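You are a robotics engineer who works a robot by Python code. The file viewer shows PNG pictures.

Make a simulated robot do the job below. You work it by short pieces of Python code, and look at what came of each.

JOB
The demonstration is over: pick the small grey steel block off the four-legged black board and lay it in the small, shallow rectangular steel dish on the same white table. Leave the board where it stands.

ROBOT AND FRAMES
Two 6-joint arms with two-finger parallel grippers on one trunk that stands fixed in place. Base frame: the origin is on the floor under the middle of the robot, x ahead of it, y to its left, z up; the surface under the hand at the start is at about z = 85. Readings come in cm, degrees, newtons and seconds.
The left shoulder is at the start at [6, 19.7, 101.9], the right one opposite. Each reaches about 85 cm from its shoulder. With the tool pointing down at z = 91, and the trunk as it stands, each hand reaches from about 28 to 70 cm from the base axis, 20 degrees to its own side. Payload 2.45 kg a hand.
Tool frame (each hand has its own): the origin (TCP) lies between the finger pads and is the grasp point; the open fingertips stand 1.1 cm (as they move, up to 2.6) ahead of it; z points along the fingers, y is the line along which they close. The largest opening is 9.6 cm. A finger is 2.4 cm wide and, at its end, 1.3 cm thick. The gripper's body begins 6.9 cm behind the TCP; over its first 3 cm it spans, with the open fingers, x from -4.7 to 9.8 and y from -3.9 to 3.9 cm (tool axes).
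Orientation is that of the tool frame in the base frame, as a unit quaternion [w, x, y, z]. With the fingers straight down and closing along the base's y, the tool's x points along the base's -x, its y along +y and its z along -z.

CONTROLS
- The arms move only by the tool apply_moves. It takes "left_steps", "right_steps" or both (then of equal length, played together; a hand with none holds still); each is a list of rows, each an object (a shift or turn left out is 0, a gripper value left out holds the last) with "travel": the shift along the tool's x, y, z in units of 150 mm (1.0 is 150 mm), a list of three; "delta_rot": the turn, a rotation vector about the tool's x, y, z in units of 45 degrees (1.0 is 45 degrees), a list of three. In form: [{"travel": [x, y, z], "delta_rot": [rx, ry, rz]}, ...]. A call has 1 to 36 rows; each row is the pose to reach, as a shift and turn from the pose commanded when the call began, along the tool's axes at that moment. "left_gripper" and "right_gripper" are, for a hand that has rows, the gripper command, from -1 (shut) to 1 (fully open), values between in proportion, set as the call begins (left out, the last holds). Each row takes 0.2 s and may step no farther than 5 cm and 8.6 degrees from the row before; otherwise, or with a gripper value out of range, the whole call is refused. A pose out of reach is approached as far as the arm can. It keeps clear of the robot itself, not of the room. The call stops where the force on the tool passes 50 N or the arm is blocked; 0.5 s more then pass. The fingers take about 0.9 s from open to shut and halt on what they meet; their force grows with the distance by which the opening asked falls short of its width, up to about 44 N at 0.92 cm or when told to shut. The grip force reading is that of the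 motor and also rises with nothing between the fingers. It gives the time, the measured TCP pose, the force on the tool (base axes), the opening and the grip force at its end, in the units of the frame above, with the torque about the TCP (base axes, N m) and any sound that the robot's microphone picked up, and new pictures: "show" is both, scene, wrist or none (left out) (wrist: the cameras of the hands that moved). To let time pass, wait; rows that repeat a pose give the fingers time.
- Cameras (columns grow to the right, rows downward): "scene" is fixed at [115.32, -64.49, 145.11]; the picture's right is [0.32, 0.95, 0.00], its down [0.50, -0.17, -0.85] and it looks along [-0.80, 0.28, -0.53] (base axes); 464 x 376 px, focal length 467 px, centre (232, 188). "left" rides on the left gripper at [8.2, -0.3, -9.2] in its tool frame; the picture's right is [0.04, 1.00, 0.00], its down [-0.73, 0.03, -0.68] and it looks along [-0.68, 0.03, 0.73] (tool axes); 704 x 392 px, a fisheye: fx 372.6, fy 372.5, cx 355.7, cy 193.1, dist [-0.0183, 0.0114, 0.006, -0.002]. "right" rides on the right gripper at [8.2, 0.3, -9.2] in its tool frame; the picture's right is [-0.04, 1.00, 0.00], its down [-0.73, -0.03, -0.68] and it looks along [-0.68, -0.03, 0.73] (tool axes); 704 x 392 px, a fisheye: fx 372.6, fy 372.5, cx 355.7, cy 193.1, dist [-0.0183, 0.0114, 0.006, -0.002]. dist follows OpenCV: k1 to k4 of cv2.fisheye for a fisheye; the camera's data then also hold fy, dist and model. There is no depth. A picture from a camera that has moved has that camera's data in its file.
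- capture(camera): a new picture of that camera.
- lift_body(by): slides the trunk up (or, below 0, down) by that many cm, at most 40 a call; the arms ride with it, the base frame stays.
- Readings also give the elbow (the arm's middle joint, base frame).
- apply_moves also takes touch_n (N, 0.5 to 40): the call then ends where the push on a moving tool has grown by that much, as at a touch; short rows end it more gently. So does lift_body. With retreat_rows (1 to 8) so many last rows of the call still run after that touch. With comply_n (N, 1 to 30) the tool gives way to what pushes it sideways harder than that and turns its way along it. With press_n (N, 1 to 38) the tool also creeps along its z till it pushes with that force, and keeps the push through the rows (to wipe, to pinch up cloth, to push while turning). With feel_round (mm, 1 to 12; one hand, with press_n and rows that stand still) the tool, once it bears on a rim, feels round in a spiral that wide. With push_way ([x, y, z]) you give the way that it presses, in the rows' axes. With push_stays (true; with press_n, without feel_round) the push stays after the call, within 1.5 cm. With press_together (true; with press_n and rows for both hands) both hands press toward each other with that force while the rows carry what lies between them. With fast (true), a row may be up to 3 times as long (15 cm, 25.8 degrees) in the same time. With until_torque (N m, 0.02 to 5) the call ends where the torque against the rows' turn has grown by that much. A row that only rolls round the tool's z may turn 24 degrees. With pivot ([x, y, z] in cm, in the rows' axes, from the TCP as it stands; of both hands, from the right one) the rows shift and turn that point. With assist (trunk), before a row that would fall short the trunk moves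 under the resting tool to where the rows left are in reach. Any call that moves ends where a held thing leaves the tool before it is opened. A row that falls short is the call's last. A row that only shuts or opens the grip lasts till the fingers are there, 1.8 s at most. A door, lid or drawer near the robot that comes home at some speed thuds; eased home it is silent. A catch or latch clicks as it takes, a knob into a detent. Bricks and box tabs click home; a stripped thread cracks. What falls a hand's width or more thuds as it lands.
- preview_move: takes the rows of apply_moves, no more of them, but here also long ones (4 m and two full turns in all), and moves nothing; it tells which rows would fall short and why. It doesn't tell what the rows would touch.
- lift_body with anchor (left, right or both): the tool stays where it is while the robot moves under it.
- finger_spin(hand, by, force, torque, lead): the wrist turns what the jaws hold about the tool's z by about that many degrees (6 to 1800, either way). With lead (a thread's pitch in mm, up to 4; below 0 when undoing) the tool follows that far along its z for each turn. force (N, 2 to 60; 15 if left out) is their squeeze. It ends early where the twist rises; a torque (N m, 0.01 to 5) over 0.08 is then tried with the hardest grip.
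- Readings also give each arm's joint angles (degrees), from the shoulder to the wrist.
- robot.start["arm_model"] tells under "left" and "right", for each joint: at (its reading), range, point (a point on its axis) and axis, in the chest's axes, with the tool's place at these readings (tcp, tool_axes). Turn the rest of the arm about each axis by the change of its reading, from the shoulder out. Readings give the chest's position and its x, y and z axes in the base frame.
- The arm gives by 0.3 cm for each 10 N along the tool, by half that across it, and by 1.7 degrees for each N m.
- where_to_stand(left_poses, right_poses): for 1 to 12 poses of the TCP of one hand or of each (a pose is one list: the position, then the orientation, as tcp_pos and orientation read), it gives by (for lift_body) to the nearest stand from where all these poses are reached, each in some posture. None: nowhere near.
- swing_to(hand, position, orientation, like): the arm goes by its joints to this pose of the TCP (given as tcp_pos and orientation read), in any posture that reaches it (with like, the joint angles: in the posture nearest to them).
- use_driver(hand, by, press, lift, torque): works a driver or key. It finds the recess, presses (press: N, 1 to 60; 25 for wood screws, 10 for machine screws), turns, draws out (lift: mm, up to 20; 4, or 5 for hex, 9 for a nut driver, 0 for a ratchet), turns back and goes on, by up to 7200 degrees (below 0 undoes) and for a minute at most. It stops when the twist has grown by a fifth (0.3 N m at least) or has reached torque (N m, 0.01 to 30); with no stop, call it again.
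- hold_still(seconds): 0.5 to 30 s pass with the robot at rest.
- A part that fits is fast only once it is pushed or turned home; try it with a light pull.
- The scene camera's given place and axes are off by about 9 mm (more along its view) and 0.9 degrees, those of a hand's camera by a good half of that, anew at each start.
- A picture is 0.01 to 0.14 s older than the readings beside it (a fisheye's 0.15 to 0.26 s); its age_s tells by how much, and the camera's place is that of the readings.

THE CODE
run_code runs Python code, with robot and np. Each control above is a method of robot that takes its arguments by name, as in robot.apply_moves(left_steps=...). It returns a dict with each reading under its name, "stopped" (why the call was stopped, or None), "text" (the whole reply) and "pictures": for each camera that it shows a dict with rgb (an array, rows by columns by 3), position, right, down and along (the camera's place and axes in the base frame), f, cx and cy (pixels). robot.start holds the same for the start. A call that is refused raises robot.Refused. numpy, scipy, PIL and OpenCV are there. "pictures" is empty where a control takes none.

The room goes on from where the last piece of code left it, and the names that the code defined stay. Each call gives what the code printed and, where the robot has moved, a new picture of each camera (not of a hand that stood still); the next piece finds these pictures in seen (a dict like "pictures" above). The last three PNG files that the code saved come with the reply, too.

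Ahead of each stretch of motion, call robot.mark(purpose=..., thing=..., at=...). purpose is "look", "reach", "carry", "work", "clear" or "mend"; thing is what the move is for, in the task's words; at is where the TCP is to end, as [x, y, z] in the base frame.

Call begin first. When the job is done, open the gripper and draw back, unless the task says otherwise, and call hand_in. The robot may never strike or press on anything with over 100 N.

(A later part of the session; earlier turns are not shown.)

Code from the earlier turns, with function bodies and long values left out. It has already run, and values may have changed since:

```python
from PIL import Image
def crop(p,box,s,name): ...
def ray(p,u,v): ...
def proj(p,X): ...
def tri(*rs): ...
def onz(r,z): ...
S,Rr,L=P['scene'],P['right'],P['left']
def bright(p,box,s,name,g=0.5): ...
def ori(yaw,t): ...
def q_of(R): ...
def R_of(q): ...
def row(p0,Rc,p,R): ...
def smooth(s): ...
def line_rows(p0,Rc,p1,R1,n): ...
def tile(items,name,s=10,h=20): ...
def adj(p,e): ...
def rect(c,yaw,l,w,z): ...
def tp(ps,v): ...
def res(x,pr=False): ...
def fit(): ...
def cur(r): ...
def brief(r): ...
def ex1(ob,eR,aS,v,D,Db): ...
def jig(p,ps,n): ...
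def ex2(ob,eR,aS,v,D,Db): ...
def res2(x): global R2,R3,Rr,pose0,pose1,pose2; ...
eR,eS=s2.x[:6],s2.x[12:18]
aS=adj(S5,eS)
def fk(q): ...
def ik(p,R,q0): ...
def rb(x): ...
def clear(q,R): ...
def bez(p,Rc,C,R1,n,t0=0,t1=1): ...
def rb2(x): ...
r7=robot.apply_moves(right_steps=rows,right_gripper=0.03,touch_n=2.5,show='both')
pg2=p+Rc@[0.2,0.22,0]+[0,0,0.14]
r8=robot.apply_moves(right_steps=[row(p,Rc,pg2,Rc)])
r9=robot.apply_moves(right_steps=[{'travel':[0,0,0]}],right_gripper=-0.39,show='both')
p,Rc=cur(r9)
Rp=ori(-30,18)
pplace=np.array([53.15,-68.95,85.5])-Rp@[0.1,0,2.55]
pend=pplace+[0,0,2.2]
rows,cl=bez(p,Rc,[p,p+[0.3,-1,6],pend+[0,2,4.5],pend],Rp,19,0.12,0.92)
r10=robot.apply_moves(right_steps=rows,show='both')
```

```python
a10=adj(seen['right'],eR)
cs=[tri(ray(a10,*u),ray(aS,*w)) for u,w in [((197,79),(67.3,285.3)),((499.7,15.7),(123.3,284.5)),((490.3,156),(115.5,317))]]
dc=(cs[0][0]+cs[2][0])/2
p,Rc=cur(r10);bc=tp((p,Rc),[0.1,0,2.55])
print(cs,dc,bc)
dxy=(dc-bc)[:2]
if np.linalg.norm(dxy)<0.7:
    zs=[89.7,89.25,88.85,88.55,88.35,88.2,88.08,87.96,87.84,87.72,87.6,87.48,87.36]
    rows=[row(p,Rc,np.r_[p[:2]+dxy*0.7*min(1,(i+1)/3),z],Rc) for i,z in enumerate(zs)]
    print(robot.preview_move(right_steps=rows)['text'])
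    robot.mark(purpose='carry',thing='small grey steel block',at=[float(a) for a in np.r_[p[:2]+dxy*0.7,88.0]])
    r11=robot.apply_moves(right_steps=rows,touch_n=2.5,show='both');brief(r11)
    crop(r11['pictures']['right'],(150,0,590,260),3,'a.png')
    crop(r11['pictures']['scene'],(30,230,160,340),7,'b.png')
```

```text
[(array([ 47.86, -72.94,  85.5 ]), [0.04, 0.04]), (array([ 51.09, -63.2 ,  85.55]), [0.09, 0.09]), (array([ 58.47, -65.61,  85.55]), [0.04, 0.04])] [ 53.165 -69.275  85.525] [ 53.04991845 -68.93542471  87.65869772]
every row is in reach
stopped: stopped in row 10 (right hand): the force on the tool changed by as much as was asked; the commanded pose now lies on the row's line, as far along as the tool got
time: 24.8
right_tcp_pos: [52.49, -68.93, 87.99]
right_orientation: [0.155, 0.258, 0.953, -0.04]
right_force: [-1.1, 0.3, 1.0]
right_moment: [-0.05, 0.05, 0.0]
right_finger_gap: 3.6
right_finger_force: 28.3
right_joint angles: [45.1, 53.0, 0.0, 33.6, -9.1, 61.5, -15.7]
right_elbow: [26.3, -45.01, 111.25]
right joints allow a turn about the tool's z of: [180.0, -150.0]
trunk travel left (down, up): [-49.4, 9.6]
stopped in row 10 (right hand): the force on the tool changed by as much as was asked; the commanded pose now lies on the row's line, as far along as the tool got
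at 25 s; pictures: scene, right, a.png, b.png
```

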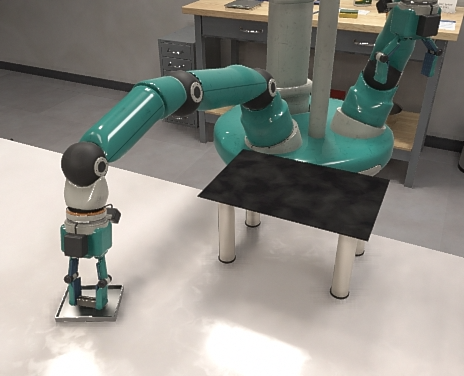

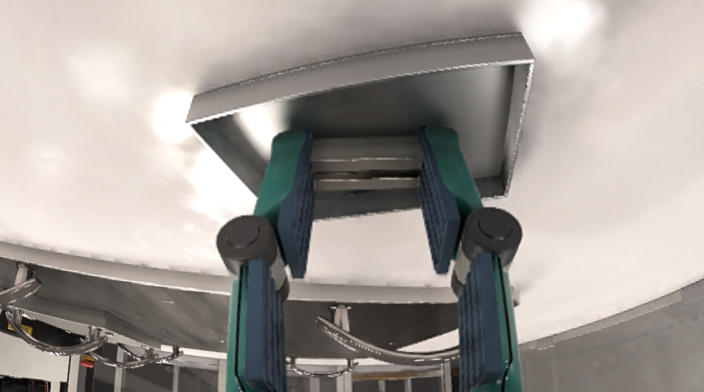

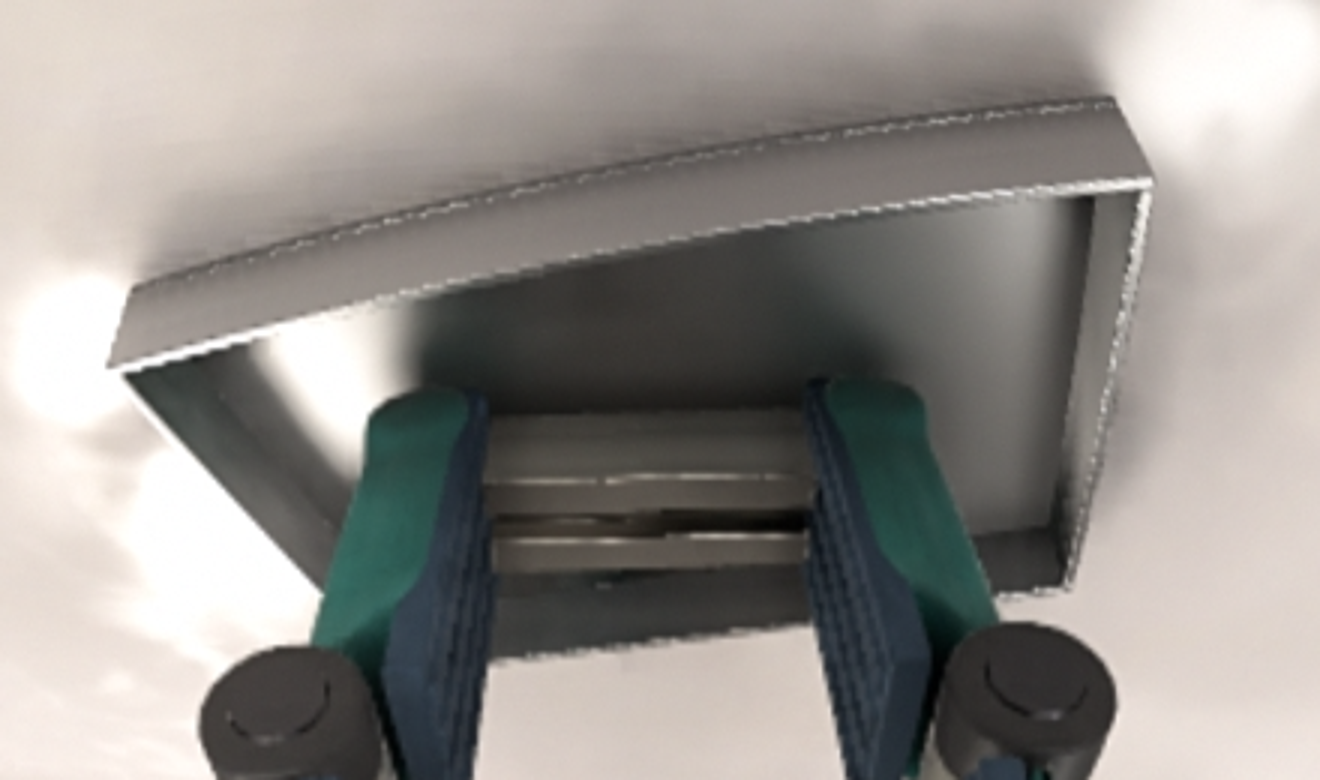

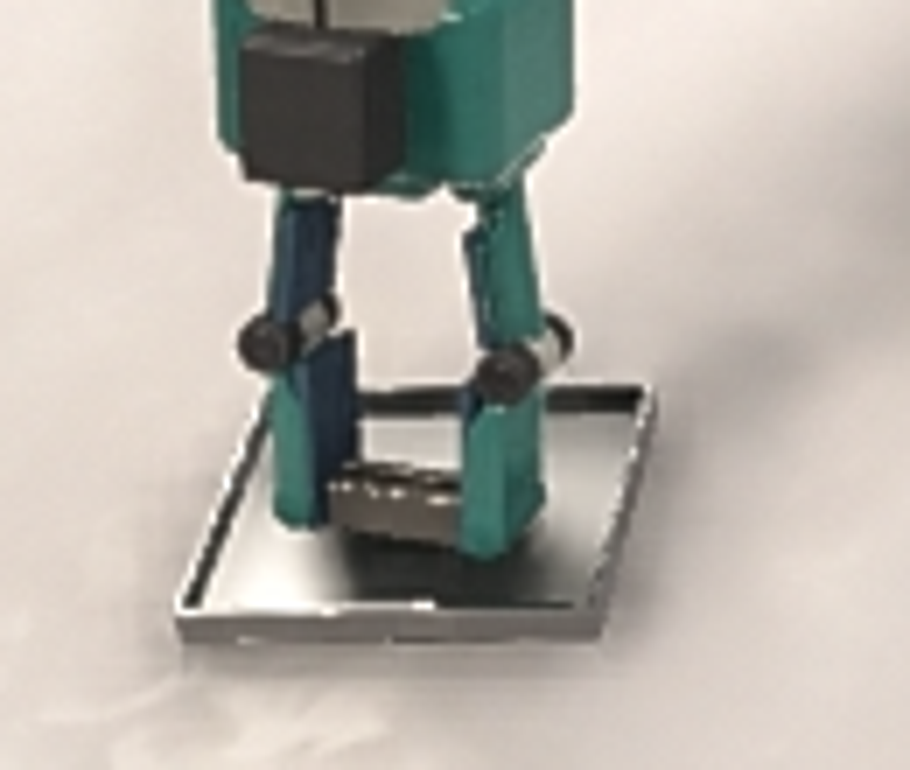

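```python
p,Rc=cur(r11)
pout=p-Rc[:,2]*11+np.array([-0.5,1,0])
rows=line_rows(p,Rc,pout,Rc,8)
pv=robot.preview_move(right_steps=rows)['text'];print(pv)
robot.mark(purpose='clear',thing='small grey steel block',at=[float(a) for a in pout])
r12=robot.apply_moves(right_steps=[{'travel':[0,0,0]}],right_gripper=0.0);brief(r12)
if r12['right_finger_gap']>4.4 and 'every row' in pv:
    r13=robot.apply_moves(right_steps=rows,show='both');brief(r13)
    crop(r13['pictures']['right'],(150,0,590,260),3,'a.png')
    crop(r13['pictures']['scene'],(30,230,160,340),7,'b.png')
    d=np.abs(np.asarray(r13['pictures']['scene']['rgb']).astype(int)-np.asarray(S['rgb']).astype(int)).max(2)
    Image.fromarray(np.clip(d*3,0,255).astype('uint8')).resize((928,752)).save('c.png')
```

```text
every row is in reach
stopped: None
time: 25.6
right_tcp_pos: [52.49, -68.9, 88.0]
right_orientation: [0.154, 0.258, 0.953, -0.039]
right_force: [0.2, -0.4, -0.3]
right_mean force: [-0.29, -0.32, 0.45]
right_moment: [0.0, 0.0, -0.03]
right_finger_gap: 4.81
right_finger_force: 0.0
right_joint angles: [45.1, 52.9, 0.0, 33.7, -9.1, 61.5, -15.6]
right_elbow: [26.53, -45.21, 111.41]
right joints allow a turn about the tool's z of: [180.0, -150.0]
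trunk travel left (down, up): [-49.4, 9.6]
stopped: None
time: 27.7
right_tcp_pos: [49.0, -66.12, 98.34]
right_orientation: [0.154, 0.258, 0.953, -0.039]
right_force: [0.9, -0.2, 0.4]
right_moment: [0.01, 0.01, -0.03]
right_finger_gap: 4.81
right_finger_force: 0.0
right_joint angles: [42.9, 35.3, 0.0, 49.5, -10.2, 63.6, -13.5]
right_elbow: [22.41, -42.69, 120.54]
right joints allow a turn about the tool's z of: [180.0, -150.0]
trunk travel left (down, up): [-49.4, 9.6]
at 28 s; pictures: scene, right, a.png, b.png, c.png
```

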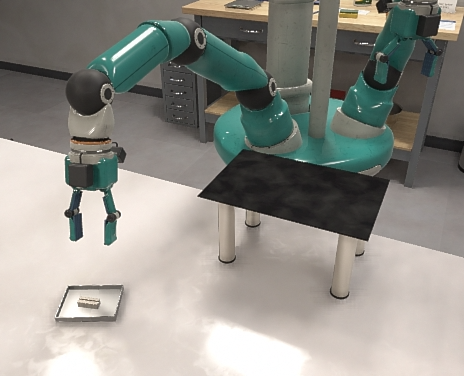

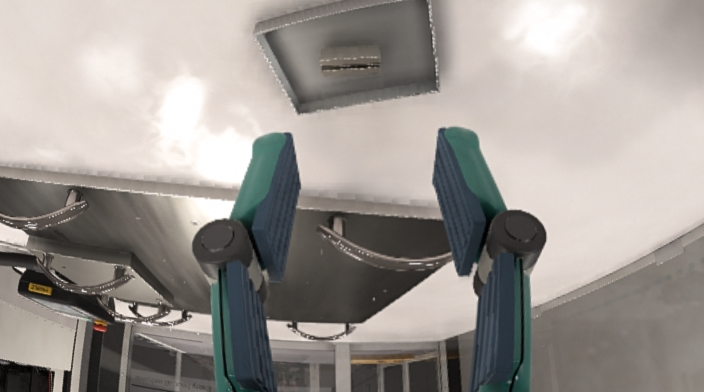

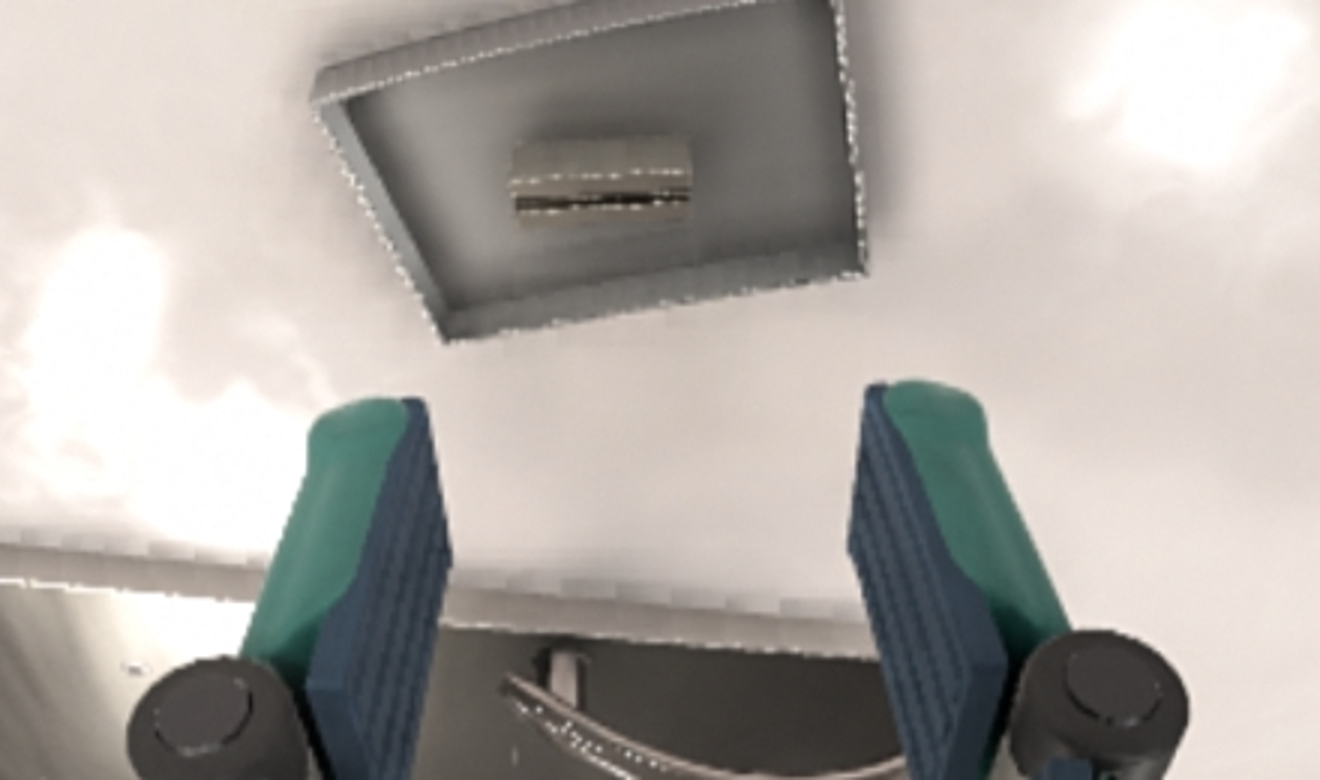

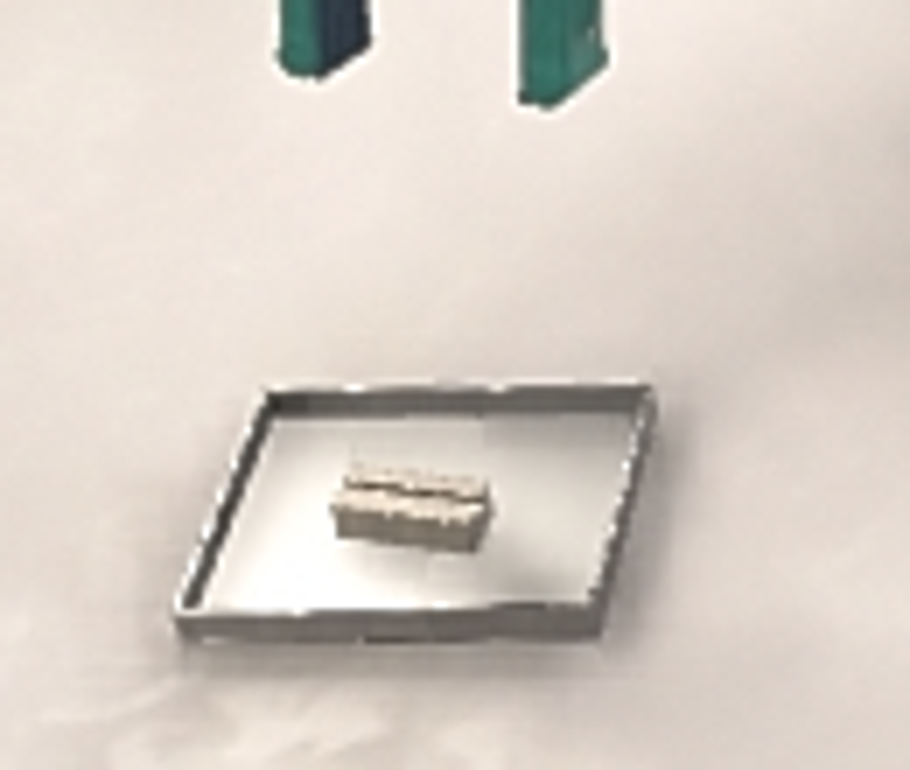

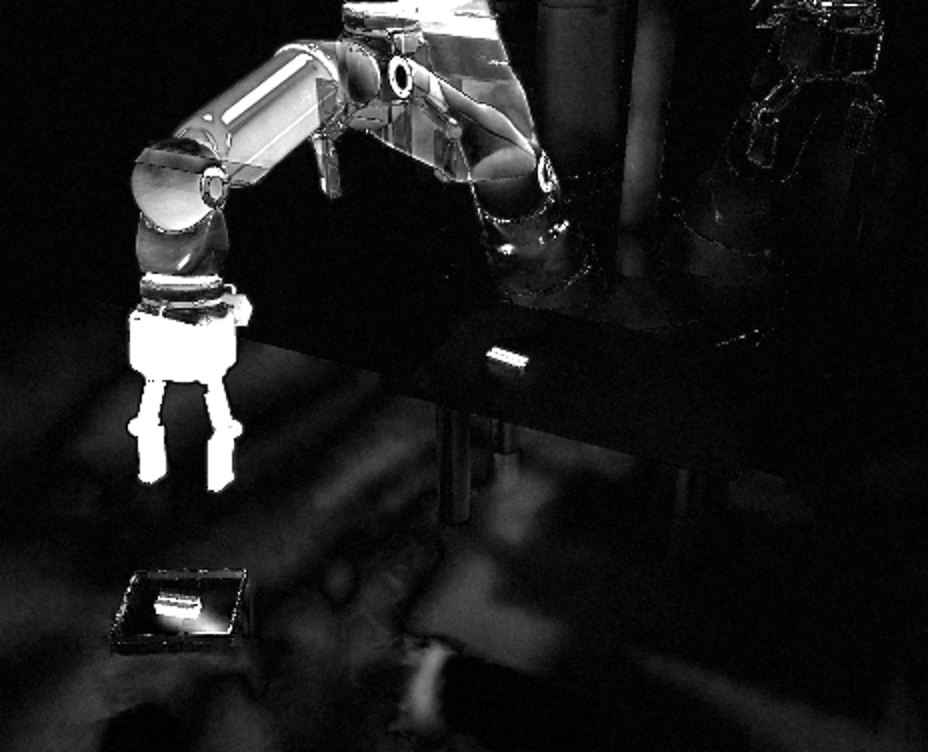

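Request:
hand_in()

```text
Handed in.
```

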